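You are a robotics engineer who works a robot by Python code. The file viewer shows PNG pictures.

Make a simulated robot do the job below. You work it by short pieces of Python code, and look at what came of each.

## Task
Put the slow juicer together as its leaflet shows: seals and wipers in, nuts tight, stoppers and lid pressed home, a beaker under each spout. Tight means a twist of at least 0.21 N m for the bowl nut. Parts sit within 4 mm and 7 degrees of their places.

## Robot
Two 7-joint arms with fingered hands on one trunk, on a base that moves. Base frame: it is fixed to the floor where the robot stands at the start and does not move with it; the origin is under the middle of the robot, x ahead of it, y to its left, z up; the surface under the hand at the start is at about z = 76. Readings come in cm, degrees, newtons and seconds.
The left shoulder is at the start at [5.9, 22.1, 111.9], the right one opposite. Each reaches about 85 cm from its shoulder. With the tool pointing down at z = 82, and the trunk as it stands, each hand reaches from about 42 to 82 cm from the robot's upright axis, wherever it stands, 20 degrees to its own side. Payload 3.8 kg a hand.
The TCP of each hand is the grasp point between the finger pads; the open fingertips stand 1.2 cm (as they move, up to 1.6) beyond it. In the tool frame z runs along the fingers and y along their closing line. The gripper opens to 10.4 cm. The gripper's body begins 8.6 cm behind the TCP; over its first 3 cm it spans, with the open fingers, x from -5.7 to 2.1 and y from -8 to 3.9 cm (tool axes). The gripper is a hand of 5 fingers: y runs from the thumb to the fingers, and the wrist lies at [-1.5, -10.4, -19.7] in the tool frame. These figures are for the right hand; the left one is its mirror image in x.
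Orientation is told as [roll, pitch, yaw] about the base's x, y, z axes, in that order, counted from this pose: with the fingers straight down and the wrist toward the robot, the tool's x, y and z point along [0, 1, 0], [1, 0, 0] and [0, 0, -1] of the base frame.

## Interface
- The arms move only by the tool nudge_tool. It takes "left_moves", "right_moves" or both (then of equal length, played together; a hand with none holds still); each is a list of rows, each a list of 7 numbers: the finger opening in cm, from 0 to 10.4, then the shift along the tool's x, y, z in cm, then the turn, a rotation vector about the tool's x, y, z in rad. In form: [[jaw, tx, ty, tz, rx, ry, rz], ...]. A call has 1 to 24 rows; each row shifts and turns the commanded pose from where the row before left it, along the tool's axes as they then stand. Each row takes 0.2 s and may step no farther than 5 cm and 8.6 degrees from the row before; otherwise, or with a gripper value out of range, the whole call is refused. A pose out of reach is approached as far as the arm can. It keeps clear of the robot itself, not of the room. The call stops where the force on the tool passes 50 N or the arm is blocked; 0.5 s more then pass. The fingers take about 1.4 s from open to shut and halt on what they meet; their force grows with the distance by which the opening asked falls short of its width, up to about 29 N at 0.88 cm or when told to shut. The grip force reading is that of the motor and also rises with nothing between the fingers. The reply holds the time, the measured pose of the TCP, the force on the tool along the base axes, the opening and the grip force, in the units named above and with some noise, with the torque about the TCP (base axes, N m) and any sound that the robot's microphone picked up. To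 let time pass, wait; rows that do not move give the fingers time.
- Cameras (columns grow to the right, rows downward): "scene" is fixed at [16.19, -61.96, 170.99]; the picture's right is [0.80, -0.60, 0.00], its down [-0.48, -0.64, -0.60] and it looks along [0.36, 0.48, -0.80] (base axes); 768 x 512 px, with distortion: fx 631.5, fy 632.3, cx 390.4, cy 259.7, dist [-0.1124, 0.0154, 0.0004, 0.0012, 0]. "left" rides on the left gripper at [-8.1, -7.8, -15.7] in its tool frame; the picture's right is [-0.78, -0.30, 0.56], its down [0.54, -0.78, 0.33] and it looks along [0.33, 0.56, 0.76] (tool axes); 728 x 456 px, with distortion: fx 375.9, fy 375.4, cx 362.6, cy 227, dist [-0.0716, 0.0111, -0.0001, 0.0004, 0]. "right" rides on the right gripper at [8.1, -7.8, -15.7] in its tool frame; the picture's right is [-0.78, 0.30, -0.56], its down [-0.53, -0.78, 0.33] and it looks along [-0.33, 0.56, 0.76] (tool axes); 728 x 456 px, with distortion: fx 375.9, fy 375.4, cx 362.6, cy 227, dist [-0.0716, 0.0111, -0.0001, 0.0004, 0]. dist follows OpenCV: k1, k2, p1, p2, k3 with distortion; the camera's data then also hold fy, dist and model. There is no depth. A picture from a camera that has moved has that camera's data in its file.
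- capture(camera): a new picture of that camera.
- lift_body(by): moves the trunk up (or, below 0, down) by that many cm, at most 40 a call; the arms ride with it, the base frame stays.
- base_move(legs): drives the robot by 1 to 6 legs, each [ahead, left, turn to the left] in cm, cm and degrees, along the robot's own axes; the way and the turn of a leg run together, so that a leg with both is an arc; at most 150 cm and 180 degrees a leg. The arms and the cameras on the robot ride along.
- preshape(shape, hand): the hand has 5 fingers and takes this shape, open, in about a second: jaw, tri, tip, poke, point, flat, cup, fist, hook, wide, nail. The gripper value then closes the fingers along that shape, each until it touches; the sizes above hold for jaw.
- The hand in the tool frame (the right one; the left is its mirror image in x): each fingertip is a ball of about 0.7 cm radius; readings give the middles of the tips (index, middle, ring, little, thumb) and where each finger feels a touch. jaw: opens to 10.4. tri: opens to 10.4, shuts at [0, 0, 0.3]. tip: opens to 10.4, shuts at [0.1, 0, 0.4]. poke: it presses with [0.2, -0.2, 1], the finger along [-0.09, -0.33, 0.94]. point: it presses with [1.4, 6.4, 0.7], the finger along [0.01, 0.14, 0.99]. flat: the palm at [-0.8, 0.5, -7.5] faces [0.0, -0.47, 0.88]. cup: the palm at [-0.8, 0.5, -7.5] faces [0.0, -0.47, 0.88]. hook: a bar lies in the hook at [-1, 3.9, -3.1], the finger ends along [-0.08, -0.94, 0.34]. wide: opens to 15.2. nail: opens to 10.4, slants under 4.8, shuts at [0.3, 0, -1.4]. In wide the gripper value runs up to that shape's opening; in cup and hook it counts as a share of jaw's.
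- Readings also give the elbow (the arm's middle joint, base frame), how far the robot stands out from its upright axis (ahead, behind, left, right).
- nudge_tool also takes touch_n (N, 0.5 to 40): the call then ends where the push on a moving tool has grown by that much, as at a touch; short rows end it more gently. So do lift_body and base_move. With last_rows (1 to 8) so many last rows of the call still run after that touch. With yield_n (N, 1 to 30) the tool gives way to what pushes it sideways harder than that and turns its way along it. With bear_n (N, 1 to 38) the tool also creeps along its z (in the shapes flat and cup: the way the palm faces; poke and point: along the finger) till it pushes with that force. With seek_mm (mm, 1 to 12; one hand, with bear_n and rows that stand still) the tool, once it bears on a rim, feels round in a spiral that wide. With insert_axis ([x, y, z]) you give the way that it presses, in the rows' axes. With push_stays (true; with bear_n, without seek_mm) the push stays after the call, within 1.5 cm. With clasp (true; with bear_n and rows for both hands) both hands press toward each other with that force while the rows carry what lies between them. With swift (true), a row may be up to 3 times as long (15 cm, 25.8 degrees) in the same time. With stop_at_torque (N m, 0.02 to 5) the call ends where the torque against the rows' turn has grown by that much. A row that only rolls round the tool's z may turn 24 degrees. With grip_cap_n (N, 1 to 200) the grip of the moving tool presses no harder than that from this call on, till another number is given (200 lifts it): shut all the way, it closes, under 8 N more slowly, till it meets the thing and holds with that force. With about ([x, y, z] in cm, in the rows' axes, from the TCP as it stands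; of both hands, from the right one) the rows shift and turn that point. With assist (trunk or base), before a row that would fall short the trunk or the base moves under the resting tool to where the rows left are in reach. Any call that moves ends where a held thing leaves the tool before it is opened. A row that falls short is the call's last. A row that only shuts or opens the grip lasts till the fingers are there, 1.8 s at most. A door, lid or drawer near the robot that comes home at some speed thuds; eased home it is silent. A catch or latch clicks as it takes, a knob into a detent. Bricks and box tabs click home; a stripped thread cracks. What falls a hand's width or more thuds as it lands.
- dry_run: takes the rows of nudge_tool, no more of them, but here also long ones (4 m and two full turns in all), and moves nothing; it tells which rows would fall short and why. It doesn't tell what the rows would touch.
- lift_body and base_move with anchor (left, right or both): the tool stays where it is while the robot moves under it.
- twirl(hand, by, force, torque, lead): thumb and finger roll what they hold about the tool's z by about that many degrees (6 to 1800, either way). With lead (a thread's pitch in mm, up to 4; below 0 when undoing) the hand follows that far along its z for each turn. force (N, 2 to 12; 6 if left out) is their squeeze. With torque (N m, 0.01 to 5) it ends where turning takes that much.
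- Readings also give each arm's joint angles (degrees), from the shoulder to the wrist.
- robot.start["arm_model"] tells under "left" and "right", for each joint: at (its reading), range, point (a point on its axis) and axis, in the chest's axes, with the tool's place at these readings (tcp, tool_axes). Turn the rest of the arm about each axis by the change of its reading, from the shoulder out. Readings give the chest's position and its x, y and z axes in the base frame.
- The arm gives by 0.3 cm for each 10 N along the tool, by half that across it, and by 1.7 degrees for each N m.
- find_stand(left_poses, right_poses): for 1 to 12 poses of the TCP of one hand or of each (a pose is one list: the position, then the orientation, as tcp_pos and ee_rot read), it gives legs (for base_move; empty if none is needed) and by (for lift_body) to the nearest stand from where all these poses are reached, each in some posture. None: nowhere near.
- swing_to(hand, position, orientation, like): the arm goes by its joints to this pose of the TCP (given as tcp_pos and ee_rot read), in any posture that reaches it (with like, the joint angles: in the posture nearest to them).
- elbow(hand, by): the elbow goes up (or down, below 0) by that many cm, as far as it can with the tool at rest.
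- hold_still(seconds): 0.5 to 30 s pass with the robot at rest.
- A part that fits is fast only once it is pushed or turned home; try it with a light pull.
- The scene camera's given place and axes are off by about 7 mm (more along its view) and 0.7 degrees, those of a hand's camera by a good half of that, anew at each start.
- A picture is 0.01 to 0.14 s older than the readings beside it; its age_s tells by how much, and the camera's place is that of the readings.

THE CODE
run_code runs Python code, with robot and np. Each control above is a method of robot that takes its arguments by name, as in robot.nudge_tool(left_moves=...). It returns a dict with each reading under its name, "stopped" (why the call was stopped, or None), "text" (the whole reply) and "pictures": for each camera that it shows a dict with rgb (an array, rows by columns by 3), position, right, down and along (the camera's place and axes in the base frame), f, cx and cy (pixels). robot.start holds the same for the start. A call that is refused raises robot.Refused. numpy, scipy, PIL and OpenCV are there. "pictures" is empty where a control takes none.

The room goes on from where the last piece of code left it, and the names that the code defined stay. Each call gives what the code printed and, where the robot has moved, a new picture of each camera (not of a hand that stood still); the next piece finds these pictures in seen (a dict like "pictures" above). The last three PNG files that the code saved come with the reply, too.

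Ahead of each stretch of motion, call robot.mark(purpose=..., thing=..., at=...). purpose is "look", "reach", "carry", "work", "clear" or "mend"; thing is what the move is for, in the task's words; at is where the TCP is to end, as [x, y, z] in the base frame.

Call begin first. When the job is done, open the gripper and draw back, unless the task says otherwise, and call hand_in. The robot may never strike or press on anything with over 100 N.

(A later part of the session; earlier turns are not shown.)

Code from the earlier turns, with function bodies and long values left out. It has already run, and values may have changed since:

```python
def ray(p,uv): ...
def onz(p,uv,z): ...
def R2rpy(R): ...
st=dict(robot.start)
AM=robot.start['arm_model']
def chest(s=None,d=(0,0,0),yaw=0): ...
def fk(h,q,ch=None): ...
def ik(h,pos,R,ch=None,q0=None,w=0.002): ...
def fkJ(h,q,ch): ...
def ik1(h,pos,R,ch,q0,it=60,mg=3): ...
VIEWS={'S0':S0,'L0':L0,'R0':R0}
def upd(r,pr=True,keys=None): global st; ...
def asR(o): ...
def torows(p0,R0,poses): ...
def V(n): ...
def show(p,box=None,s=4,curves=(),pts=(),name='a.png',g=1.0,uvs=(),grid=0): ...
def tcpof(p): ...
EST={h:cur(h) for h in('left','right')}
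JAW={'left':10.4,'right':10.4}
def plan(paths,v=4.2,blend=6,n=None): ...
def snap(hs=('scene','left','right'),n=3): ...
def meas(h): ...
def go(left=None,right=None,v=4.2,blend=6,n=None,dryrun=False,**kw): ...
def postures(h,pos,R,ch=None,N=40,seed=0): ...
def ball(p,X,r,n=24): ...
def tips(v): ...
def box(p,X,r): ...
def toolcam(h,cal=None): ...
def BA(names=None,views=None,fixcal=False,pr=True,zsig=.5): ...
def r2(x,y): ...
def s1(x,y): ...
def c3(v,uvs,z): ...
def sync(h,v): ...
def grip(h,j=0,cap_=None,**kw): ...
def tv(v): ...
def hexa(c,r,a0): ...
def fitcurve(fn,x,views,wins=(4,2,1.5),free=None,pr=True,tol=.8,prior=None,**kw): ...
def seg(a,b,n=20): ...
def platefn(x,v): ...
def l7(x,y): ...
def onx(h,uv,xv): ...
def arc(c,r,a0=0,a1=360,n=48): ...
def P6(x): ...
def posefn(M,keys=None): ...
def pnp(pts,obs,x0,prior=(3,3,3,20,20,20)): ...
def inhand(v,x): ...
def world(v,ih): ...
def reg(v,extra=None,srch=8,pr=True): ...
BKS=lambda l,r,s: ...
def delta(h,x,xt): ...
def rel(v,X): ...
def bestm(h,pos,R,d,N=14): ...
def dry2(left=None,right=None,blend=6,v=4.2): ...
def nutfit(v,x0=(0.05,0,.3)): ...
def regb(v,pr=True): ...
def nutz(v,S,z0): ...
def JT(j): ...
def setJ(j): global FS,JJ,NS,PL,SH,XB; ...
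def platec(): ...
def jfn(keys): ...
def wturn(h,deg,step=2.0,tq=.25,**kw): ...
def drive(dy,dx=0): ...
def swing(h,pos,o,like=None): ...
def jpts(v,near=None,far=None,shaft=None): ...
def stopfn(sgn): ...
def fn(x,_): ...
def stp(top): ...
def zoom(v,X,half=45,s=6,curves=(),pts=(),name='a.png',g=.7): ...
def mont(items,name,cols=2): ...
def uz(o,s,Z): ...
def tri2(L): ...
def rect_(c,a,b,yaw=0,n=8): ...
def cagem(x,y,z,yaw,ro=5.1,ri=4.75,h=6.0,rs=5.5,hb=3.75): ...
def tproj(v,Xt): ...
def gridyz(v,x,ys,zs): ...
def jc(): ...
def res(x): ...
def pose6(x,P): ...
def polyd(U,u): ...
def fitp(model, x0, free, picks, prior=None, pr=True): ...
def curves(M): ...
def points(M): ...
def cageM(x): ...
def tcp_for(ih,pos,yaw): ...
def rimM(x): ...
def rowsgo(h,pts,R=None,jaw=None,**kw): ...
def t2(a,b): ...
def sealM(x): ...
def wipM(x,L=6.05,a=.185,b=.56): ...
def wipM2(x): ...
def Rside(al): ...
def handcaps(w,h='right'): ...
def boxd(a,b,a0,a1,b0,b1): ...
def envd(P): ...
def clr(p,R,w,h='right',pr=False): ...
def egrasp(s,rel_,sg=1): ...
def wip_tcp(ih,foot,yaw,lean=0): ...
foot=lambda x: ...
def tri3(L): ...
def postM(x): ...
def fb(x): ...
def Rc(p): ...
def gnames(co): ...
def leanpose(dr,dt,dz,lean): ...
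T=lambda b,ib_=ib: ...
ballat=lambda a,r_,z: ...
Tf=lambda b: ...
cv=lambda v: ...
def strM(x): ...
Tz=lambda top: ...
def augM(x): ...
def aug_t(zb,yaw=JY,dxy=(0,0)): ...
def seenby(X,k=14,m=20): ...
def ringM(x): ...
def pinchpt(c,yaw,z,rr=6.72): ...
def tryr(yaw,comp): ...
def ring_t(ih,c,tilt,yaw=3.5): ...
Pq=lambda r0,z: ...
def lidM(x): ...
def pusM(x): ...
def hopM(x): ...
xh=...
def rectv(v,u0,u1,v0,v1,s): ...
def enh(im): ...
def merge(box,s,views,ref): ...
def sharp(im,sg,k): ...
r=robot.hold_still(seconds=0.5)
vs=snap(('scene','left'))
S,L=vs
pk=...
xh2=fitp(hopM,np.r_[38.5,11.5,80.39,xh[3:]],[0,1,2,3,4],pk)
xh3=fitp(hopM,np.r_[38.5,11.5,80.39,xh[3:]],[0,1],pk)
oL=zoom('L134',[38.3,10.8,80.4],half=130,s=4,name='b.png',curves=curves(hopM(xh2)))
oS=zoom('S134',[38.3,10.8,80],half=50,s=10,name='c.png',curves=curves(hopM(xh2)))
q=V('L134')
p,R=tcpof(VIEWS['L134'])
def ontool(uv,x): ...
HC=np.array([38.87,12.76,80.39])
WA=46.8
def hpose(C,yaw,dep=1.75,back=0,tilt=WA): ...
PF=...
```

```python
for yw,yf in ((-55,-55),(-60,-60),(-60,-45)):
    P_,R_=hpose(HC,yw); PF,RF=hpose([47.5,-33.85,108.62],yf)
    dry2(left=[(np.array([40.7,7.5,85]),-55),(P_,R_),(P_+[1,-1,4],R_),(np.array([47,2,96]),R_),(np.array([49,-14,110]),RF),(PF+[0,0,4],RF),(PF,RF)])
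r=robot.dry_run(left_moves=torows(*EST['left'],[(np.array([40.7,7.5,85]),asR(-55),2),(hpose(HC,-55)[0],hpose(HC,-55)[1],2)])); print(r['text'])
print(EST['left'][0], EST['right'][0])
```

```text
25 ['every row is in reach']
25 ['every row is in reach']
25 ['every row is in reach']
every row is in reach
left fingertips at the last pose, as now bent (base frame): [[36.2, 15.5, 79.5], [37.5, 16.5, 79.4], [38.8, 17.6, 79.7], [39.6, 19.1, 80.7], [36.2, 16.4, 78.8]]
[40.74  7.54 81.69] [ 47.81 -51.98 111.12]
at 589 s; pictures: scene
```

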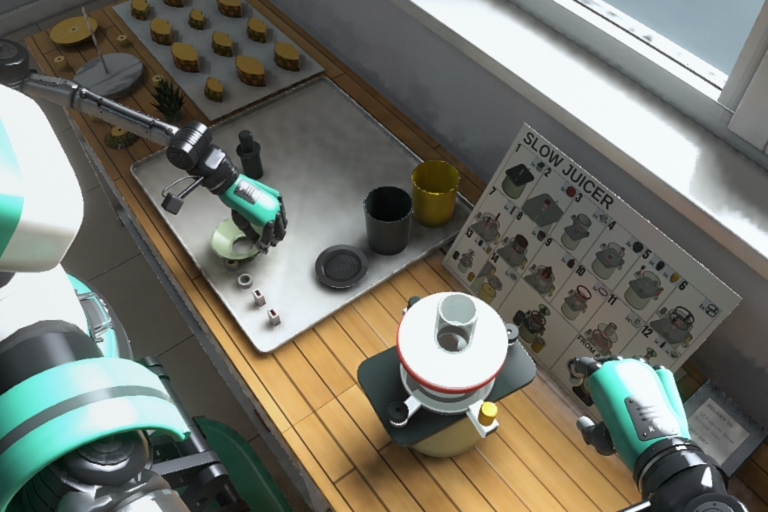

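```python
P_,R_=hpose(HC,-55); Pp=hpose(HC,-55,back=2.8)[0]
robot.mark(purpose='mend',thing='hopper',at=[float(v) for v in Pp])
go(left=[(np.array([40.5,7.9,84]),-55),(np.array([38.5,11.5,86.3]),[0,-10,-55])],blend=2)
r=robot.preshape(shape='tri',hand='left'); upd(r,False); JAW['left']=10.4
go(left=[(np.array([35.3,17.6,86.0]),[0,-38,-55],3.0),(Pp+[-.4,.6,1.6],R_,2.0),(Pp,R_,2.0)],v=2.2,blend=2)
vs=snap(('scene','left')); S,L=vs
zoom(L,HC,half=130,s=4,name='b.png',curves=curves(hopM(xh3)))
zoom(S,HC,half=60,s=8,name='c.png')
print(st['left_fingertips'],st['left_opening'])
```

```text
left tcp [38.41, 11.45, 86.29] [-0.1, -10.2, -55.0] F [0.5, 0.8, -0.1] T [0.02, 0.01, -0.01] open 0.0 grip 8.4 q [85.6, 92.7, -97.4, 133.8, 94.3, -29.7, -24.3] est [38.47 11.48 86.3 ] [ -0.03 -10.09 -54.99]
  > left joints allow a turn about the tool's z of: [190.0, 0.0]
  > stops so far: 1
left tcp [34.91, 18.14, 84.2] [-0.1, -42.8, -55.2] F [-0.7, 0.0, -0.6] T [0.01, 0.03, -0.04] open 3.69 grip 0.1 q [120.1, 117.2, -145.5, 119.0, 165.1, -42.6, -116.8] est [34.9  18.21 84.2 ] [ -0.15 -42.9  -55.01]
  > left hand out of reach, approached as far as the arm can: row 10 (row 10: joint 3, 5 at its end (1 is at the shoulder); short by 1.2 cm and 3.0 degrees)
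  > left joints allow a turn about the tool's z of: [130.0, -70.0]
  > stops so far: 1
views ['S135', 'L135']
[[-0.95, 1.74, 0.42], [0.93, 1.82, 0.33], [2.5, -0.63, -5.45], [3.6, -0.8, -6.26], [-0.05, -3.49, 0.28]] 3.69
at 594 s; pictures: scene, left, b.png, c.png
```

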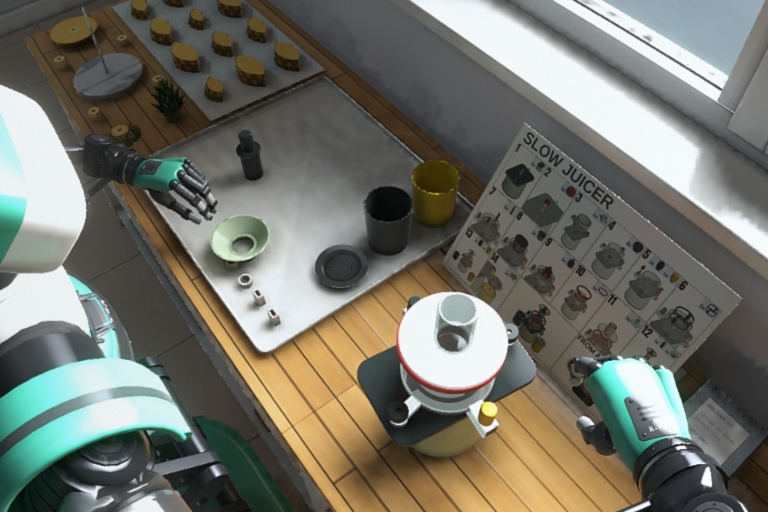

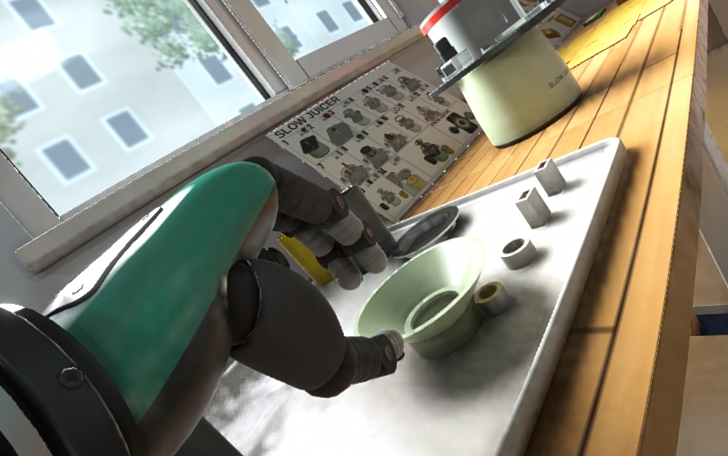

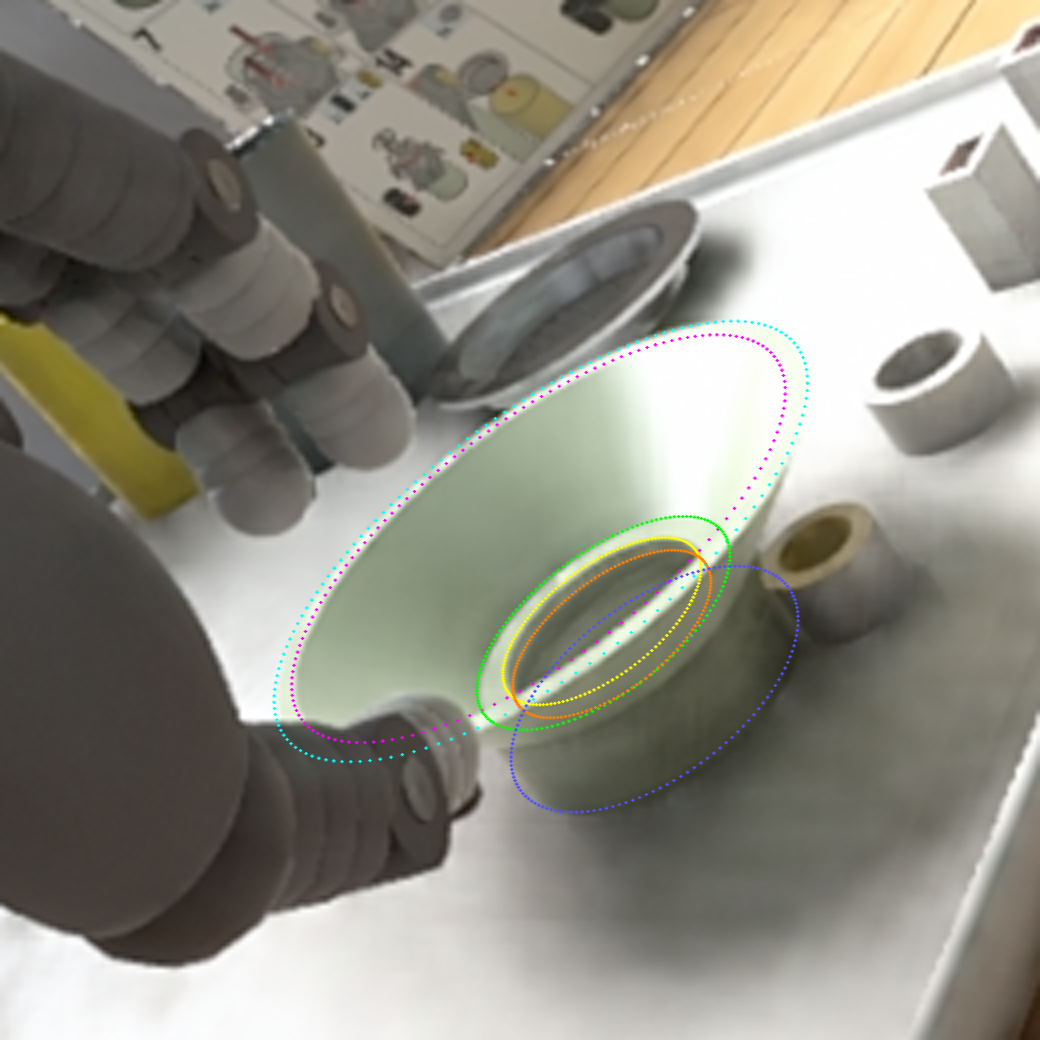

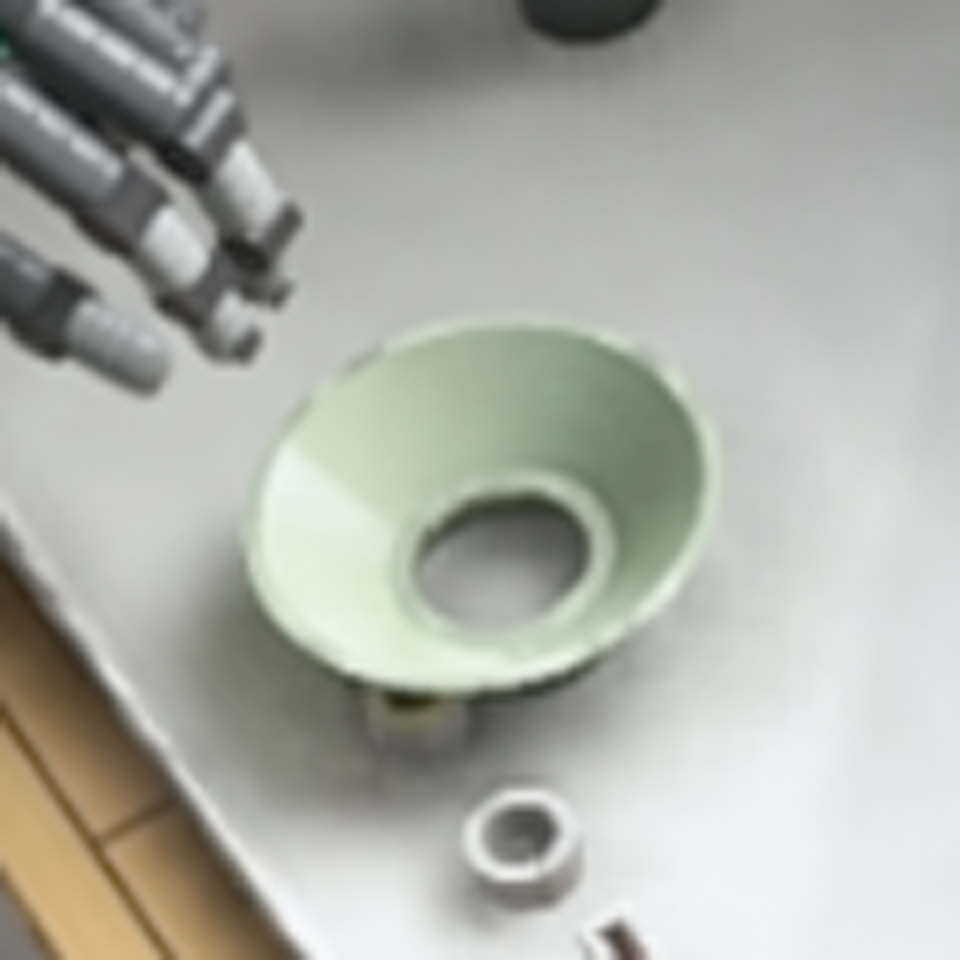

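```python
lo,hi=np.array(AM['left']['range']).T
def family(h,pos,R,n=60,seed=0):
    rng=np.random.default_rng(seed); lo,hi=np.array(AM[h]['range']).T; out=[]
    for i in range(n):
        q0=lo+(hi-lo)*rng.uniform(.1,.9,7); q,e=ik(h,np.array(pos,float),R,q0=q0,w=1e-5)
        if e<.05: out.append((q,fk(h,q)[2][3],np.min(np.minimum(q-lo,hi-q))))
    out.sort(key=lambda t:(t[0][5]>0,t[0][2])); return out
PF,RF=hpose([47.5,-33.85,108.62],-55)
for nm,(p_,r_) in dict(now=EST['left'],pinch=(P_,R_),place=(PF,RF)).items():
    print(nm)
    for q,e,m in family('left',p_,r_,30): print('  ',q.round(0),e.round(0),round(m))
```

```text
now
   [  68.  103. -106.  119. -160.  -44. -146.] [  2.  43. 115.] 4
   [  42.  103.  -83.  119. -151.  -46. -152.] [  4.  43. 117.] 13
   [   1.  107.  -49.  119. -137.  -52. -163.] [  8.  42. 120.] 9
   [  -9.  110.  -42.  119. -132.  -55. -167.] [ 10.  42. 121.] 5
   [ -14.  112.  -39.  119. -129.  -56. -169.] [ 11.  41. 121.] 3
   [ -14.  113.  -39.  119. -129.  -57. -169.] [ 11.  41. 121.] 3
   [-36.  38.  30. 119. 127. -58. -88.] [-8. 33. 96.] 25
   [-28.  26.  32. 119. 115. -68. -81.] [-8. 28. 91.] 25
   [-24.  20.  34. 119. 110. -74. -79.] [-7. 25. 90.] 25
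   [-23.  19.  34. 119. 109. -75. -78.] [-7. 25. 89.] 25
   [-22.  18.  34. 119. 108. -77. -78.] [-6. 24. 89.] 25
   [ 101.  108. -134.  119.    4.   42.   48.] [ -2.  42. 111.] 13
   [  80.  104. -116.  119.   16.   43.   38.] [  1.  43. 114.] 25
   [  74.  103. -111.  119.   18.   43.   36.] [  1.  43. 114.] 25
   [  73.  103. -111.  119.   18.   43.   36.] [  1.  43. 114.] 25
   [ 38. 103. -80. 119.  30.  46.  27.] [  4.  43. 117.] 25
   [  7. 106. -54. 119.  41.  50.  19.] [  7.  42. 119.] 25
   [-38.  41.  29. 119. -49.  55.  89.] [-8. 34. 97.] 25
   [-37.  39.  29. 119. -51.  56.  91.] [-8. 33. 96.] 25
   [-32.  33.  30. 119. -58.  62.  95.] [-8. 31. 94.] 25
   [-31.  31.  31. 119. -60.  63.  96.] [-8. 30. 93.] 25
   [-57.  61.  33. 119. -18.  43.  66.] [ -5.  40. 106.] 9
   [-17.  12.  37. 119. -77.  83. 104.] [-5. 21. 87.] 25
   [-14.   7.  39. 119. -81.  88. 105.] [-4. 19. 86.] 25
   [165.  67. 142. 119.  52.  57.  11.] [ 11.  41. 122.] 5
   [162.  65. 144. 119.  54.  59.   9.] [ 12.  41. 122.] 3
pinch
   [  86.   91. -132.  110. -148.  -48. -160.] [  7.  43. 111.] 12
   [  37.   91.  -83.  110. -147.  -48. -160.] [  7.  43. 111.] 12
   [  -4.   91.  -42.  110. -146.  -49. -161.] [  7.  43. 112.] 11
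   [ -40.   95.   -9.  110. -140.  -51. -165.] [  9.  43. 113.] 7
   [ -62.   88.   18.  110. -150.  -47. -158.] [  6.  43. 111.] 4
   [-28.  35.  19. 110. 129. -57. -98.] [-6. 31. 93.] 34
   [-24.  25.  23. 110. 118. -65. -92.] [-6. 27. 90.] 34
   [-22.  22.  25. 110. 114. -69. -90.] [-6. 26. 89.] 34
   [-17.  13.  29. 110. 106. -77. -87.] [-5. 21. 87.] 34
   [-15.   8.  32. 110. 102. -82. -86.] [-4. 19. 86.] 31
   [  94.   91. -140.  110.   32.   48.   21.] [  7.  43. 111.] 7
   [  54.   91. -100.  110.   33.   48.   20.] [  7.  43. 111.] 34
   [ 50.  91. -96. 110.  33.  48.  20.] [  7.  43. 111.] 34
   [ 44.  91. -90. 110.  33.  48.  20.] [  7.  43. 111.] 34
   [ 25.  91. -71. 110.  33.  49.  20.] [  7.  43. 111.] 34
   [  3.  91. -49. 110.  33.  49.  19.] [  7.  43. 112.] 34
   [-47.  80.   7. 110.  18.  45.  31.] [  3.  42. 109.] 19
   [-33.  48.  14. 110. -35.  49.  71.] [-5. 36. 98.] 33
   [-31.  41.  16. 110. -44.  53.  77.] [-6. 34. 95.] 34
   [-30.  40.  17. 110. -45.  54.  78.] [-6. 33. 95.] 34
   [-26.  29.  21. 110. -58.  62.  86.] [-7. 29. 91.] 34
   [-18.  13.  29. 110. -74.  77.  93.] [-5. 22. 87.] 34
   [-11.   2.  36. 110. -83.  88.  95.] [-2. 17. 85.] 25
place
   [ 134.   11. -119.  115.   -6.  -39.  133.] [ 30.  17. 129.] 28
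   [ 114.   19. -103.  115.    4.  -39.  103.] [ 33.  20. 120.] 29
   [ 82.  18. -75. 115.  15. -44.  61.] [ 33.  20. 106.] 29
   [ 74.  16. -69. 115.  16. -45.  52.] [ 32.  19. 102.] 29
   [ 72.  15. -67. 115.  17. -46.  49.] [ 32.  19. 101.] 29
   [ 64.  12. -62. 115.  18. -48.  39.] [30. 17. 98.] 29
   [ 59.   8. -57. 115.  18. -50.  32.] [29. 15. 96.] 29
   [ 53.   4. -53. 115.  18. -52.  24.] [27. 14. 94.] 27
   [ 53.   4. -52. 115.  18. -52.  24.] [27. 13. 94.] 27
   [ 46.  -1. -48. 115.  18. -54.  15.] [25. 11. 92.] 22
   [ 39.  -8. -43. 115.  17. -57.   4.] [22.  7. 90.] 15
at 594 s; pictures: none, as the robot has not moved
```

```python
def track(h,poses,q0=None):
    q=np.array(st[h+'_joint angles'] if q0 is None else q0,float); ch=chest(); out=[]
    for p_,R__ in poses:
        q,n=ik1(h,p_,R__,ch,q,mg=1); out.append((q.copy(),n))
    return out
for yw in (-65,-75,-85,-95):
    Pq_,Rq_=hpose(HC,yw); Ppq=hpose(HC,yw,back=2.8)[0]; print('yaw',yw)
    wp=[(Ppq+[0,.5,1.6],Rq_,2.),(Ppq,Rq_,2.),(Pq_,Rq_,2.)]
    dry2(left=wp,v=2.2,blend=2)
    PP=plan({'left':wp},2.2,2)['left']; print(track('left',[(a,b) for a,b,c in PP])[-1][0].round(0))
    for yf in(-60,):
        PF,RF=hpose([47.5,-33.85,108.62],yf)
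        dry2(left=wp+[(Pq_+[1,-1,4],Rq_),(np.array([47,2,96]),hpose(HC,(yw+yf)/2)[1]),(np.array([49,-14,110]),RF),(PF+[0,0,4],RF),(PF,RF)])
```

```text
yaw -65
7 ['left hand would fall short: row 2, 3, 4, 5, 6, 7 (row 2: joint 3, 5 at its end (1 is at the shoulder); short by 0.6 cm and 3.0 degrees; another posture of the arm reaches the last pose; with assist the robot looks for a place from which the rows are in reach)']
[ 121.  111. -146.  116.  163.  -47. -116.]
21 ['left hand would fall short: row 1, 2, 3, 8, 9, 10, 11, 12 (row 1: joint 3, 5 at its end (1 is at the shoulder); short by 0.6 cm and 3.0 degrees; another posture of the arm reaches the last pose; with assist the robot looks for a place from which the rows are in reach)']
yaw -75
9 ['left hand would fall short: row 2, 3, 4, 5, 6, 7, 8, 9 (row 2: joint 3, 5 at its end (1 is at the shoulder); short by 0.7 cm and 4.0 degrees; another posture of the arm reaches the last pose; with assist the robot looks for a place from which the rows are in reach)']
[ 122.  104. -146.  112.  163.  -54. -117.]
22 ['left hand would fall short: row 1, 2, 3, 4, 5, 9, 10, 11, 12, 13 (row 1: joint 3, 5 at its end (1 is at the shoulder); short by 0.4 cm and 3.0 degrees; another posture of the arm reaches the last pose; with assist the robot looks for a place from which the rows are in reach)']
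yaw -85
12 ['left hand would fall short: row 2, 3, 4, 5, 6, 7, 8, 9, 10, 11, 12 (row 2: joint 3, 5 at its end (1 is at the shoulder); short by 0.6 cm and 3.0 degrees; another posture of the arm reaches the last pose; with assist the robot looks for a place from which the rows are in reach)']
[ 122.   97. -146.  108.  163.  -61. -118.]
23 ['left hand would fall short: row 1, 2, 3, 4, 5, 6, 11, 12, 19, 21 (row 1: joint 3, 5 at its end (1 is at the shoulder); short by 0.4 cm and 2.0 degrees; another posture of the arm reaches the last pose; with assist the robot looks for a place from which the rows are in reach)']
yaw -95
14 ['left hand would fall short: row 2, 3, 4, 5, 6, 7, 8, 9, 10, 11, 12, 13, 14 (row 2: joint 3, 5 at its end (1 is at the shoulder); short by 0.6 cm and 4.0 degrees; another posture of the arm reaches the last pose; with assist the robot looks for a place from which the rows are in reach)']
[ 122.   89. -146.  104.  163.  -67. -120.]
24 ['left hand would fall short: row 1, 2, 3, 4, 5, 6, 7, 13, 14, 18, 21 (row 1: joint 3, 5 at its end (1 is at the shoulder); short by 0.3 cm and 2.0 degrees; another posture of the arm reaches the last pose; with assist the robot looks for a place from which the rows are in reach)']
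at 594 s; pictures: scene
```

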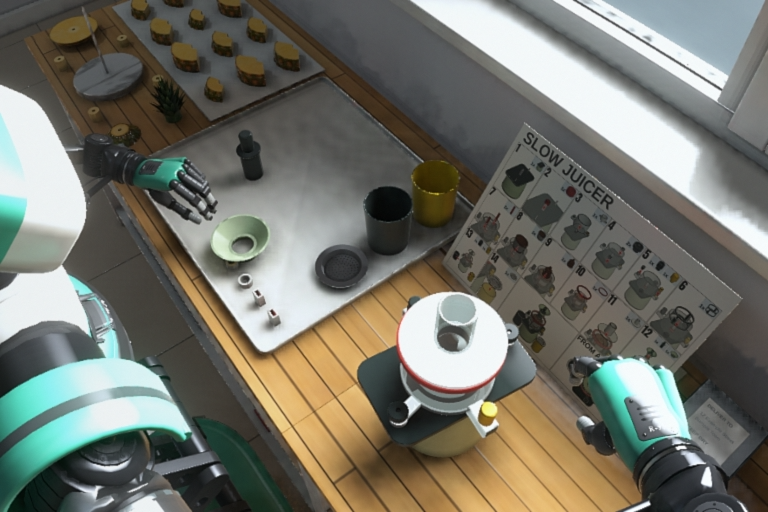

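```python
c0,C0=chest(); print(c0)
P_,R_=hpose(HC,-55); PF,RF=hpose([47.5,-33.85,108.62],-55)
for dz in (-8,-14,-20):
    ch=(c0+[0,0,dz],C0); print('dz',dz)
    for nm,(p_,r_) in dict(pinch=(P_,R_),mid=(np.array([47,2,96.]),R_),mid2=(np.array([49,-14,110.]),R_),place=(PF+[0,0,3],RF)).items():
        L_=[t for t in postures('left',p_,r_,ch,N=50) if t[1][5]<0 and t[1][2]<0 and t[1][4]>-60]
        L_.sort(key=lambda t:t[2][2])
        print(' ',nm,[(list(t[1].round(0).astype(int)),int(t[2][2])) for t in L_[::max(1,len(L_)//3)]])
    q=np.array(st['left_joint angles'])
    for k in np.linspace(0,1,11): q,n=ik1('left',*EST['left'],(c0+[0,0,dz*k],C0),q,mg=1)
    print('  anchored',q.round(0),n)
```

```text
[  1.47  -8.45 114.13]
dz -8
  pinch []
  mid [([np.int64(22), np.int64(69), np.int64(-15), np.int64(131), np.int64(106), np.int64(-22), np.int64(-31)], 95), ([np.int64(28), np.int64(75), np.int64(-23), np.int64(131), np.int64(114), np.int64(-17), np.int64(-36)], 98), ([np.int64(39), np.int64(79), np.int64(-34), np.int64(131), np.int64(124), np.int64(-13), np.int64(-44)], 100), ([np.int64(40), np.int64(80), np.int64(-35), np.int64(131), np.int64(125), np.int64(-13), np.int64(-45)], 100), ([np.int64(45), np.int64(81), np.int64(-41), np.int64(131), np.int64(130), np.int64(-12), np.int64(-49)], 101)]
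  mid2 [([np.int64(47), np.int64(-16), np.int64(-10), np.int64(122), np.int64(36), np.int64(-86), np.int64(-15)], 85), ([np.int64(55), np.int64(11), np.int64(-22), np.int64(122), np.int64(50), np.int64(-69), np.int64(4)], 87), ([np.int64(74), np.int64(38), np.int64(-45), np.int64(122), np.int64(58), np.int64(-45), np.int64(24)], 97), ([np.int64(126), np.int64(51), np.int64(-100), np.int64(122), np.int64(44), np.int64(-16), np.int64(67)], 114)]
  place [([np.int64(53), np.int64(-20), np.int64(-35), np.int64(112), np.int64(18), np.int64(-72), np.int64(4)], 87), ([np.int64(53), np.int64(-20), np.int64(-35), np.int64(112), np.int64(18), np.int64(-72), np.int64(4)], 87), ([np.int64(72), np.int64(2), np.int64(-49), np.int64(112), np.int64(29), np.int64(-61), np.int64(30)], 94), ([np.int64(96), np.int64(16), np.int64(-69), np.int64(112), np.int64(34), np.int64(-48), np.int64(56)], 105)]
  anchored [ 112.  122. -126.  128.  159.  -43. -100.] 0.01670757045191805
dz -14
  pinch []
  mid [([np.int64(29), np.int64(61), np.int64(-8), np.int64(131), np.int64(95), np.int64(-35), np.int64(-16)], 87), ([np.int64(40), np.int64(76), np.int64(-24), np.int64(131), np.int64(109), np.int64(-22), np.int64(-21)], 94), ([np.int64(49), np.int64(79), np.int64(-33), np.int64(131), np.int64(114), np.int64(-19), np.int64(-25)], 95)]
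  mid2 [([np.int64(59), np.int64(-18), np.int64(-7), np.int64(117), np.int64(35), np.int64(-91), np.int64(-10)], 84), ([np.int64(64), np.int64(4), np.int64(-18), np.int64(117), np.int64(49), np.int64(-77), np.int64(5)], 85), ([np.int64(85), np.int64(36), np.int64(-45), np.int64(117), np.int64(65), np.int64(-49), np.int64(25)], 95)]
  place [([np.int64(66), np.int64(-20), np.int64(-32), np.int64(107), np.int64(23), np.int64(-76), np.int64(10)], 87), ([np.int64(66), np.int64(-20), np.int64(-32), np.int64(107), np.int64(23), np.int64(-76), np.int64(10)], 87), ([np.int64(74), np.int64(-9), np.int64(-39), np.int64(107), np.int64(30), np.int64(-70), np.int64(22)], 89), ([np.int64(104), np.int64(14), np.int64(-66), np.int64(107), np.int64(44), np.int64(-49), np.int64(53)], 103)]
  anchored [ 109.  124. -113.  133.  158.  -45.  -89.] 6.978866498182942e-05
dz -20
  pinch []
  mid [([np.int64(40), np.int64(42), np.int64(-1), np.int64(129), np.int64(84), np.int64(-59), np.int64(-7)], 76), ([np.int64(40), np.int64(47), np.int64(-3), np.int64(129), np.int64(87), np.int64(-55), np.int64(-7)], 77), ([np.int64(50), np.int64(70), np.int64(-20), np.int64(129), np.int64(102), np.int64(-33), np.int64(-9)], 87), ([np.int64(54), np.int64(74), np.int64(-26), np.int64(129), np.int64(105), np.int64(-30), np.int64(-11)], 88)]
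  mid2 [([np.int64(72), np.int64(-18), np.int64(-5), np.int64(110), np.int64(36), np.int64(-94), np.int64(-7)], 83), ([np.int64(72), np.int64(-20), np.int64(-4), np.int64(110), np.int64(34), np.int64(-95), np.int64(-8)], 83), ([np.int64(94), np.int64(33), np.int64(-44), np.int64(110), np.int64(71), np.int64(-54), np.int64(24)], 93), ([np.int64(161), np.int64(40), np.int64(-121), np.int64(110), np.int64(122), np.int64(-6), np.int64(13)], 113)]
  place [([np.int64(79), np.int64(-20), np.int64(-29), np.int64(100), np.int64(28), np.int64(-78), np.int64(14)], 86), ([np.int64(79), np.int64(-20), np.int64(-29), np.int64(100), np.int64(28), np.int64(-78), np.int64(14)], 86), ([np.int64(99), np.int64(4), np.int64(-50), np.int64(100), np.int64(46), np.int64(-61), np.int64(37)], 95)]
  anchored [ 108.  125. -100.  135.  158.  -46.  -77.] 0.00018942138144572944
at 594 s; pictures: none, as the robot has not moved
```

```python
ch=chest(); q0=np.array(st['left_joint angles'])
HP=np.array([[0,-3.5,1],[0,-4.6,-1.5],[0,2.5,1],[0,-5.2,-6],[5.8,0,-7],[-8.1,-7.8,-15.7],[-10,-9.5,-17],[1.5,-14.4,-19.7],[0,4.5,-6]])
def simswing(pos,R,like):
    q1,n=ik1('left',np.array(pos,float),R,ch,like); print('to',q1.round(0),round(n,2))
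    for k in np.linspace(0,1,9):
        p,Rt,P__,_=fkJ('left',q0+(q1-q0)*k,ch); W=p+HP@Rt.T
        print('  ',p.round(1),np.round(R2rpy(Rt)),'lowest',W[:,2].min().round(1),W[:,2].argmin(),'elbow',P__[3].round(0))
    return q1
for pos in ([34.0,19.5,84.5],[33.5,20.3,87]):
    q1=simswing(pos,R_,[75,103,-110,119,20,45,35])
```

```text
to [  73.  104. -113.  116.   21.   50.   33.] 0.0
   [34.9 18.2 84.2] [ -0. -43. -55.] lowest 81.1 0 elbow [ -5.  40. 107.]
   [34.3 22.6 78.4] [ -2. -26. -46.] lowest 76.0 0 elbow [ -5.  41. 108.]
   [34.9 27.8 75.3] [  3. -15. -38.] lowest 73.5 0 elbow [ -4.  41. 110.]
   [36.5 32.3 74.9] [ 10. -13. -31.] lowest 73.1 0 elbow [ -4.  41. 111.]
   [38.9 34.6 76.5] [ 16. -18. -28.] lowest 74.5 0 elbow [ -3.  42. 112.]
   [40.9 33.9 79.2] [ 19. -27. -30.] lowest 76.8 0 elbow [ -2.  42. 113.]
   [41.5 30.3 82. ] [ 18. -36. -37.] lowest 79.2 0 elbow [ -1.  42. 114.]
   [39.3 24.9 83.9] [ 12. -44. -46.] lowest 80.8 0 elbow [ -0.  42. 114.]
   [34.  19.5 84.5] [  0. -47. -55.] lowest 81.3 0 elbow [  1.  43. 114.]
to [  73.  109. -110.  119.   17.   51.   38.] 0.0
   [34.9 18.2 84.2] [ -0. -43. -55.] lowest 81.1 0 elbow [ -5.  40. 107.]
   [34.4 22.7 78.7] [ -2. -26. -46.] lowest 76.3 0 elbow [ -5.  41. 108.]
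   [35.  28.1 75.9] [  3. -16. -37.] lowest 74.0 0 elbow [ -5.  41. 110.]
   [36.7 32.7 75.9] [ 10. -14. -29.] lowest 74.1 0 elbow [ -4.  41. 111.]
   [39.1 35.1 78.1] [ 16. -20. -26.] lowest 76.0 0 elbow [ -4.  41. 112.]
   [41.1 34.5 81.4] [ 19. -30. -28.] lowest 78.8 0 elbow [ -3.  42. 113.]
   [41.4 30.9 84.6] [ 18. -39. -36.] lowest 81.6 0 elbow [ -3.  42. 114.]
   [39.  25.5 86.6] [ 12. -45. -46.] lowest 83.4 0 elbow [ -2.  42. 115.]
   [33.5 20.3 87. ] [  0. -47. -55.] lowest 83.8 0 elbow [ -1.  42. 116.]
at 594 s; pictures: none, as the robot has not moved
```

```python
res_=[]
p0_,R0_=EST['left']
for z in (88,91,94,97):
  for pit in (-43,-30,-15):
    for xy in ((35,18),(38,20),(40,16)):
      ps=np.array([*xy,z],float); Rs=asR([0,pit,-55]); q=q0.copy()
      for k in np.linspace(0,1,8): q,n=ik1('left',p0_+(ps-p0_)*k,asR([0,-43+(pit+43)*k,-55]),ch,q,mg=1)
      if n>.1: continue
      for ze in (85.5,88):
        pe=np.array([34.3,19.2,ze]); q1,n=ik1('left',pe,R_,ch,[75,103,-110,119,20,45,35])
        W=[];TP=[]
        for k in np.linspace(0,1,13):
            p,Rt,P__,_=fkJ('left',q+(q1-q)*k,ch); W.append(p+HP@Rt.T); TP.append(p)
        W=np.array(W);TP=np.array(TP); ln=np.linalg.norm(np.diff(TP,axis=0),axis=1).sum()+np.linalg.norm(ps-p0_)+ze-82
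        res_.append((round(ln),z,pit,xy,ze,W[...,2].min().round(1),(min(z,ze)-TP[:,2].min()).round(1),TP[:,0].max().round(),TP[:,1].max().round(),q.round(0)))
for t in sorted([t for t in res_ if t[5]>81.5],key=lambda t:t[0])[:14]: print(t)
```

```text
(33, 88, -15, (35, 18), 85.5, np.float64(82.3), np.float64(0.2), np.float64(44.0), np.float64(27.0), array([ 88., 110., -99., 134., 124., -33., -59.]))
(35, 88, -15, (40, 16), 85.5, np.float64(82.3), np.float64(-0.0), np.float64(46.0), np.float64(24.0), array([  94.,   99., -103.,  128.,  117.,  -32.,  -49.]))
(36, 88, -15, (35, 18), 88, np.float64(84.1), np.float64(1.9), np.float64(44.0), np.float64(27.0), array([ 88., 110., -99., 134., 124., -33., -59.]))
(36, 88, -15, (38, 20), 85.5, np.float64(82.3), np.float64(0.8), np.float64(45.0), np.float64(28.0), array([  94.,  106., -103.,  127.,  125.,  -37.,  -60.]))
(38, 88, -15, (40, 16), 88, np.float64(84.3), np.float64(1.5), np.float64(46.0), np.float64(25.0), array([  94.,   99., -103.,  128.,  117.,  -32.,  -49.]))
(38, 91, -15, (35, 18), 85.5, np.float64(82.3), np.float64(-0.0), np.float64(44.0), np.float64(27.0), array([ 88., 112., -94., 136., 124., -37., -55.]))
(38, 91, -15, (40, 16), 85.5, np.float64(82.3), np.float64(-0.0), np.float64(47.0), np.float64(25.0), array([ 94., 100., -97., 130., 117., -36., -45.]))
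(39, 88, -15, (38, 20), 88, np.float64(83.6), np.float64(2.5), np.float64(45.0), np.float64(29.0), array([  94.,  106., -103.,  127.,  125.,  -37.,  -60.]))
(39, 91, -15, (38, 20), 85.5, np.float64(82.3), np.float64(-0.0), np.float64(46.0), np.float64(29.0), array([ 94., 107., -97., 128., 125., -41., -56.]))
(40, 91, -15, (35, 18), 88, np.float64(84.8), np.float64(-0.0), np.float64(44.0), np.float64(27.0), array([ 88., 112., -94., 136., 124., -37., -55.]))
(40, 91, -15, (40, 16), 88, np.float64(84.8), np.float64(-0.0), np.float64(47.0), np.float64(25.0), array([ 94., 100., -97., 130., 117., -36., -45.]))
(42, 91, -30, (40, 16), 85.5, np.float64(82.3), np.float64(0.3), np.float64(46.0), np.float64(28.0), array([ 106.,  106., -117.,  127.,  145.,  -31.,  -79.]))
(42, 91, -15, (38, 20), 88, np.float64(84.8), np.float64(0.1), np.float64(46.0), np.float64(29.0), array([ 94., 107., -97., 128., 125., -41., -56.]))
(42, 94, -15, (35, 18), 85.5, np.float64(82.3), np.float64(-0.0), np.float64(45.0), np.float64(27.0), array([ 88., 113., -88., 137., 126., -41., -52.]))
at 594 s; pictures: none, as the robot has not moved
```

```python
HP2=np.array([[0,-2.6,1],[-1.6,2.8,1],[1.6,2.8,1],[2,4.5,-3],[4.5,-1,-5.5],[5.8,3,-7],[5.8,0,-7],[0,-5.2,-6]])
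ps=np.array([35,16.5,89.]); Rs=asR([0,-14,-55]); q=q0.copy()
for k in np.linspace(0,1,8): q,n=ik1('left',p0_+(ps-p0_)*k,asR([0,-43+29*k,-55]),ch,q,mg=1)
pe=np.array([34.4,19.1,86.]); q1,n=ik1('left',pe,R_,ch,[75,103,-110,119,20,45,35]); print(q.round(0),q1.round(0))
for k in np.linspace(0,1,9):
    p,Rt,P__,_=fkJ('left',q+(q1-q)*k,ch); W=p+HP2@Rt.T
    d=np.hypot(np.maximum(np.linalg.norm(W[:,:2]-[50.05,29],axis=1)-2.4,0),np.maximum(W[:,2]-87.5,0)).min()
    print(p.round(1),np.round(R2rpy(Rt)),'pusher',d.round(1),'low',W[:,2].min().round(1))
dry2(left=[(ps,Rs,2.)],v=3)
```

```text
[ 85. 109. -95. 137. 119. -33. -52.] [  74.  106. -111.  119.   20.   48.   35.]
[35.  16.5 89. ] [  0. -14. -55.] pusher 14.0 low 87.4
[38.4 19.8 87.5] [  5. -15. -46.] pusher 10.5 low 85.8
[41.1 22.6 86.8] [  9. -19. -39.] pusher 6.5 low 85.1
[43.1 24.4 86.9] [ 12. -25. -36.] pusher 3.7 low 85.0
[44.1 25.  87.4] [ 14. -31. -36.] pusher 2.7 low 85.2
[43.8 24.5 87.7] [ 14. -37. -39.] pusher 3.6 low 85.4
[42.2 23.  87.7] [ 12. -42. -44.] pusher 5.9 low 85.3
[39.1 21.  87.2] [  8. -46. -50.] pusher 9.6 low 84.6
[34.4 19.1 86. ] [  0. -47. -55.] pusher 12.1 low 83.4
8 ['every row is in reach']
at 594 s; pictures: scene
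```

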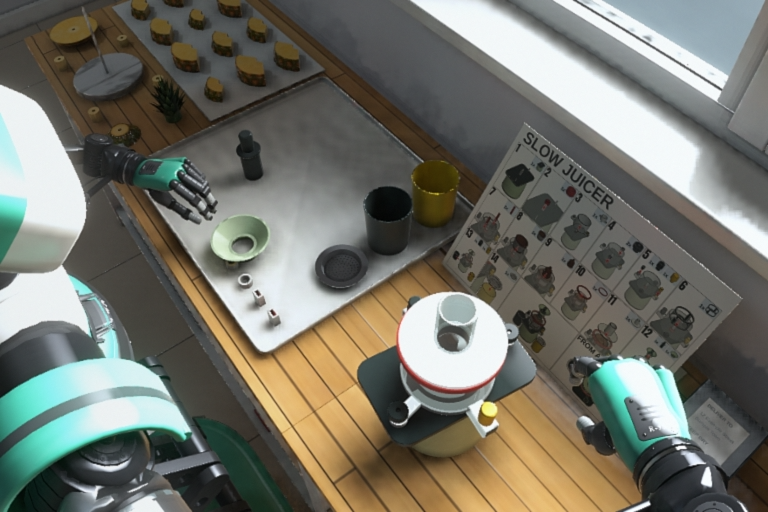

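```python
robot.mark(purpose='mend',thing='hopper',at=[34.4,19.1,87.])
go(left=[(np.array([35,15.5,89.5]),[0,-14,-55],2.)],v=3)
ch=chest(); q=np.array(st['left_joint angles'])
pe=np.array([34.4,19.1,87.]); q1,n=ik1('left',pe,R_,ch,[q[0]-5,103,q[2]-15,119,20,45,35]); print(q.round(0),q1.round(0))
dm=99;lw=99
for k in np.linspace(0,1,17):
    p,Rt,P__,_=fkJ('left',q+(q1-q)*k,ch); W=p+HP2@Rt.T
    d=np.hypot(np.maximum(np.linalg.norm(W[:,:2]-[50.05,29],axis=1)-2.4,0),np.maximum(W[:,2]-87.5,0)).min(); dm=min(dm,d); lw=min(lw,W[:,2].min())
print(dm,lw)
if dm>3 and lw>83 and np.abs(q1).max()<130: swing('left',pe,R_,like=q1)
```

```text
left tcp [35.06, 15.66, 89.78] [0.5, -13.9, -55.1] F [0.1, -0.4, -0.1] T [0.04, -0.01, -0.01] open 2.07 grip 0.0 q [83.3, 108.8, -92.0, 138.5, 116.7, -32.0, -47.7] est [35.02 15.57 89.58] [  0.18 -13.98 -54.99]
  > left joints allow a turn about the tool's z of: [180.0, -10.0]
  > stops so far: 1
[ 83. 109. -92. 138. 117. -32. -48.] [  74.  107. -110.  120.   18.   48.   38.]
4.024327887270443 84.421290316346
left tcp [34.32, 19.08, 86.89] [0.0, -46.8, -55.1] F [-0.9, 0.1, 0.3] T [0.0, 0.01, 0.0] open 2.07 grip 0.1 q [68.1, 106.5, -105.6, 119.6, 20.8, 48.6, 35.2] est [34.36 19.11 86.96] [ -0.03 -46.77 -55.  ]
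  > stops so far: 1
at 599 s; pictures: scene, left
```

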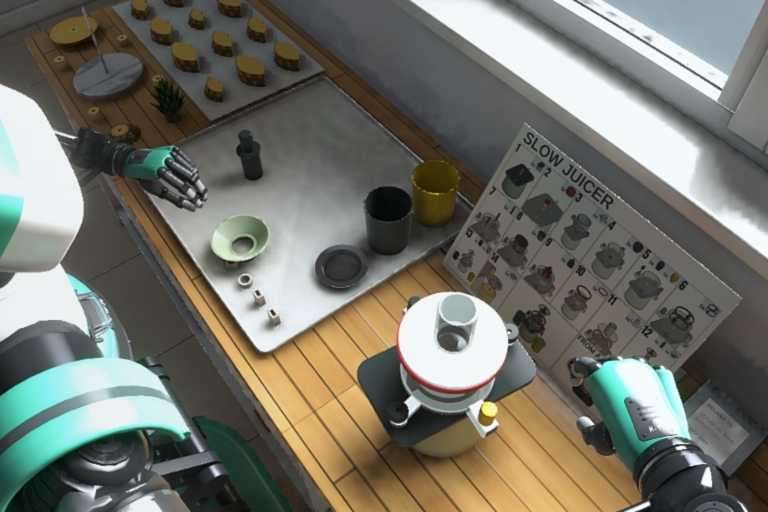

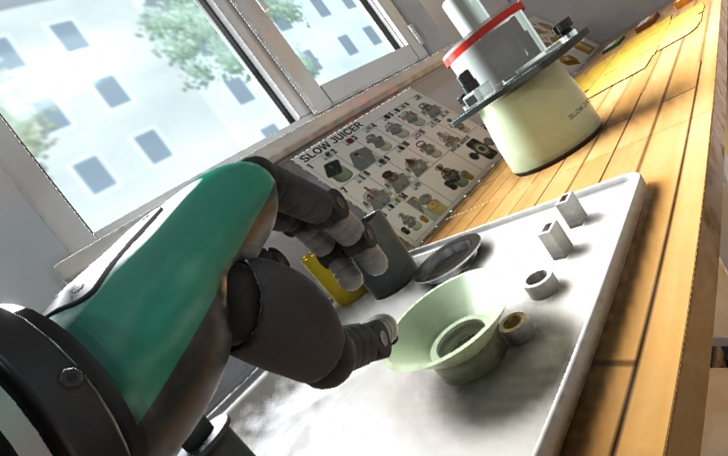

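```python
P_,R_=hpose(HC,-55); Pp=hpose(HC,-55,back=2.6)[0]
wp=[(Pp+[-.5,.7,1.8],R_,2.),(Pp,R_,2.),(P_,R_,2.)]
dry2(left=wp,v=2.2,blend=2)
for mid,yf in (([47,2,96],-55),([46,8,96],-55),([47,2,96],-45),([45,-2,94],-55),([50,4,97],-60)):
    PF,RF=hpose([47.5,-33.85,108.62],yf)
    w2=[(P_,R_),(P_+[1,-1,4],R_),(np.array(mid,float),R_),(np.array([48,-15,110]),RF),(PF+[0,0,4],RF),(PF,RF)]
    print(mid,yf); dry2(left=w2)
    PP=plan({'left':w2},2.,6)['left']; TT=track('left',[(a,b) for a,b,c in PP])
    print([t[0][4:].round(0).astype(int).tolist() for t in TT[::4]])
```

```text
6 ['every row is in reach']
[47, 2, 96] -55
20 ['every row is in reach']
[[22, 48, 33], [32, 48, 21], [30, 37, 28], [33, 25, 32], [39, 13, 33], [50, -2, 26], [45, -19, 33], [40, -32, 38], [30, -43, 43], [22, -48, 46]]
[46, 8, 96] -55
20 ['every row is in reach']
[[22, 48, 33], [32, 47, 21], [28, 38, 31], [24, 27, 44], [20, 15, 55], [22, 1, 58], [25, -12, 61], [26, -24, 64], [23, -35, 67], [19, -42, 70]]
[47, 2, 96] -45
20 ['every row is in reach']
[[22, 48, 33], [32, 48, 21], [30, 37, 28], [33, 25, 32], [41, 12, 31], [52, -11, 19], [37, -35, 29], [26, -52, 34], [15, -60, 38], [6, -64, 41]]
[45, -2, 94] -55
20 ['every row is in reach']
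[[22, 48, 33], [32, 47, 21], [32, 36, 26], [42, 23, 20], [69, 11, -1], [135, 11, -56], [159, 18, -64], [163, 24, -50], [163, 34, -28], [163, 43, 1]]
[50, 4, 97] -60
20 ['every row is in reach']
[[22, 48, 33], [32, 48, 21], [29, 38, 30], [28, 27, 38], [25, 17, 49], [24, 7, 56], [27, -3, 59], [30, -12, 62], [27, -23, 66], [24, -31, 69], [15, -32, 70]]
at 599 s; pictures: scene
```

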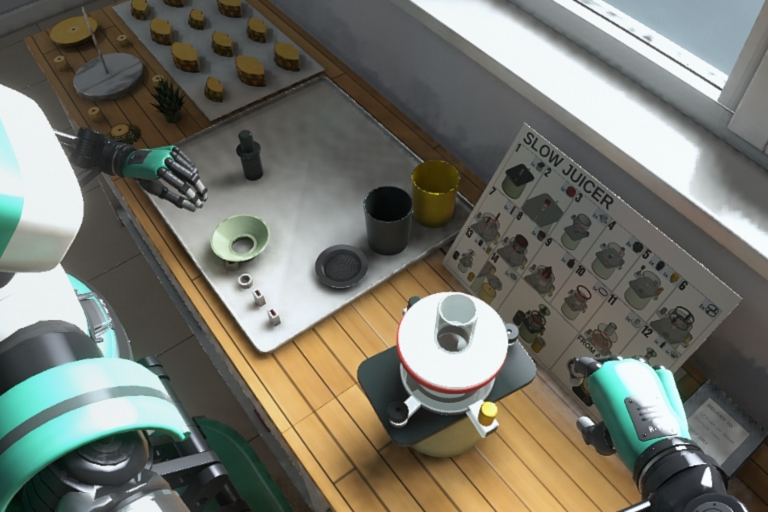

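```python
robot.mark(purpose='reach',thing='hopper',at=[float(v) for v in P_])
go(left=wp[:2],v=2.0,blend=1.5)
vs=snap(('scene','left')); S,L=vs
o=zoom(L,HC+[-1,1,-1],half=110,s=5,name='b.png',curves=curves(hopM(xh3))); print(o)
zoom(S,HC+[-2,2,0],half=60,s=8,name='c.png')
print(st['left_fingertips'],st['left_opening'])
```

```text
left tcp [35.42, 17.98, 81.31] [0.0, -46.9, -55.1] F [0.9, -0.1, -0.7] T [-0.01, -0.01, -0.03] open 2.07 grip 0.1 q [66.6, 95.5, -111.2, 111.9, 28.3, 49.6, 24.2] est [35.32 17.86 81.22] [ -0.02 -46.81 -55.02]
  > left joints allow a turn about the tool's z of: [200.0, -90.0]
  > stops so far: 1
views ['S136', 'L136']
(291, 170)
[[-0.88, 1.66, 0.34], [0.89, 1.7, 0.38], [2.5, -0.63, -5.45], [3.6, -0.8, -6.26], [-0.03, -1.8, 0.27]] 2.07
at 600 s; pictures: scene, left, b.png, c.png
```

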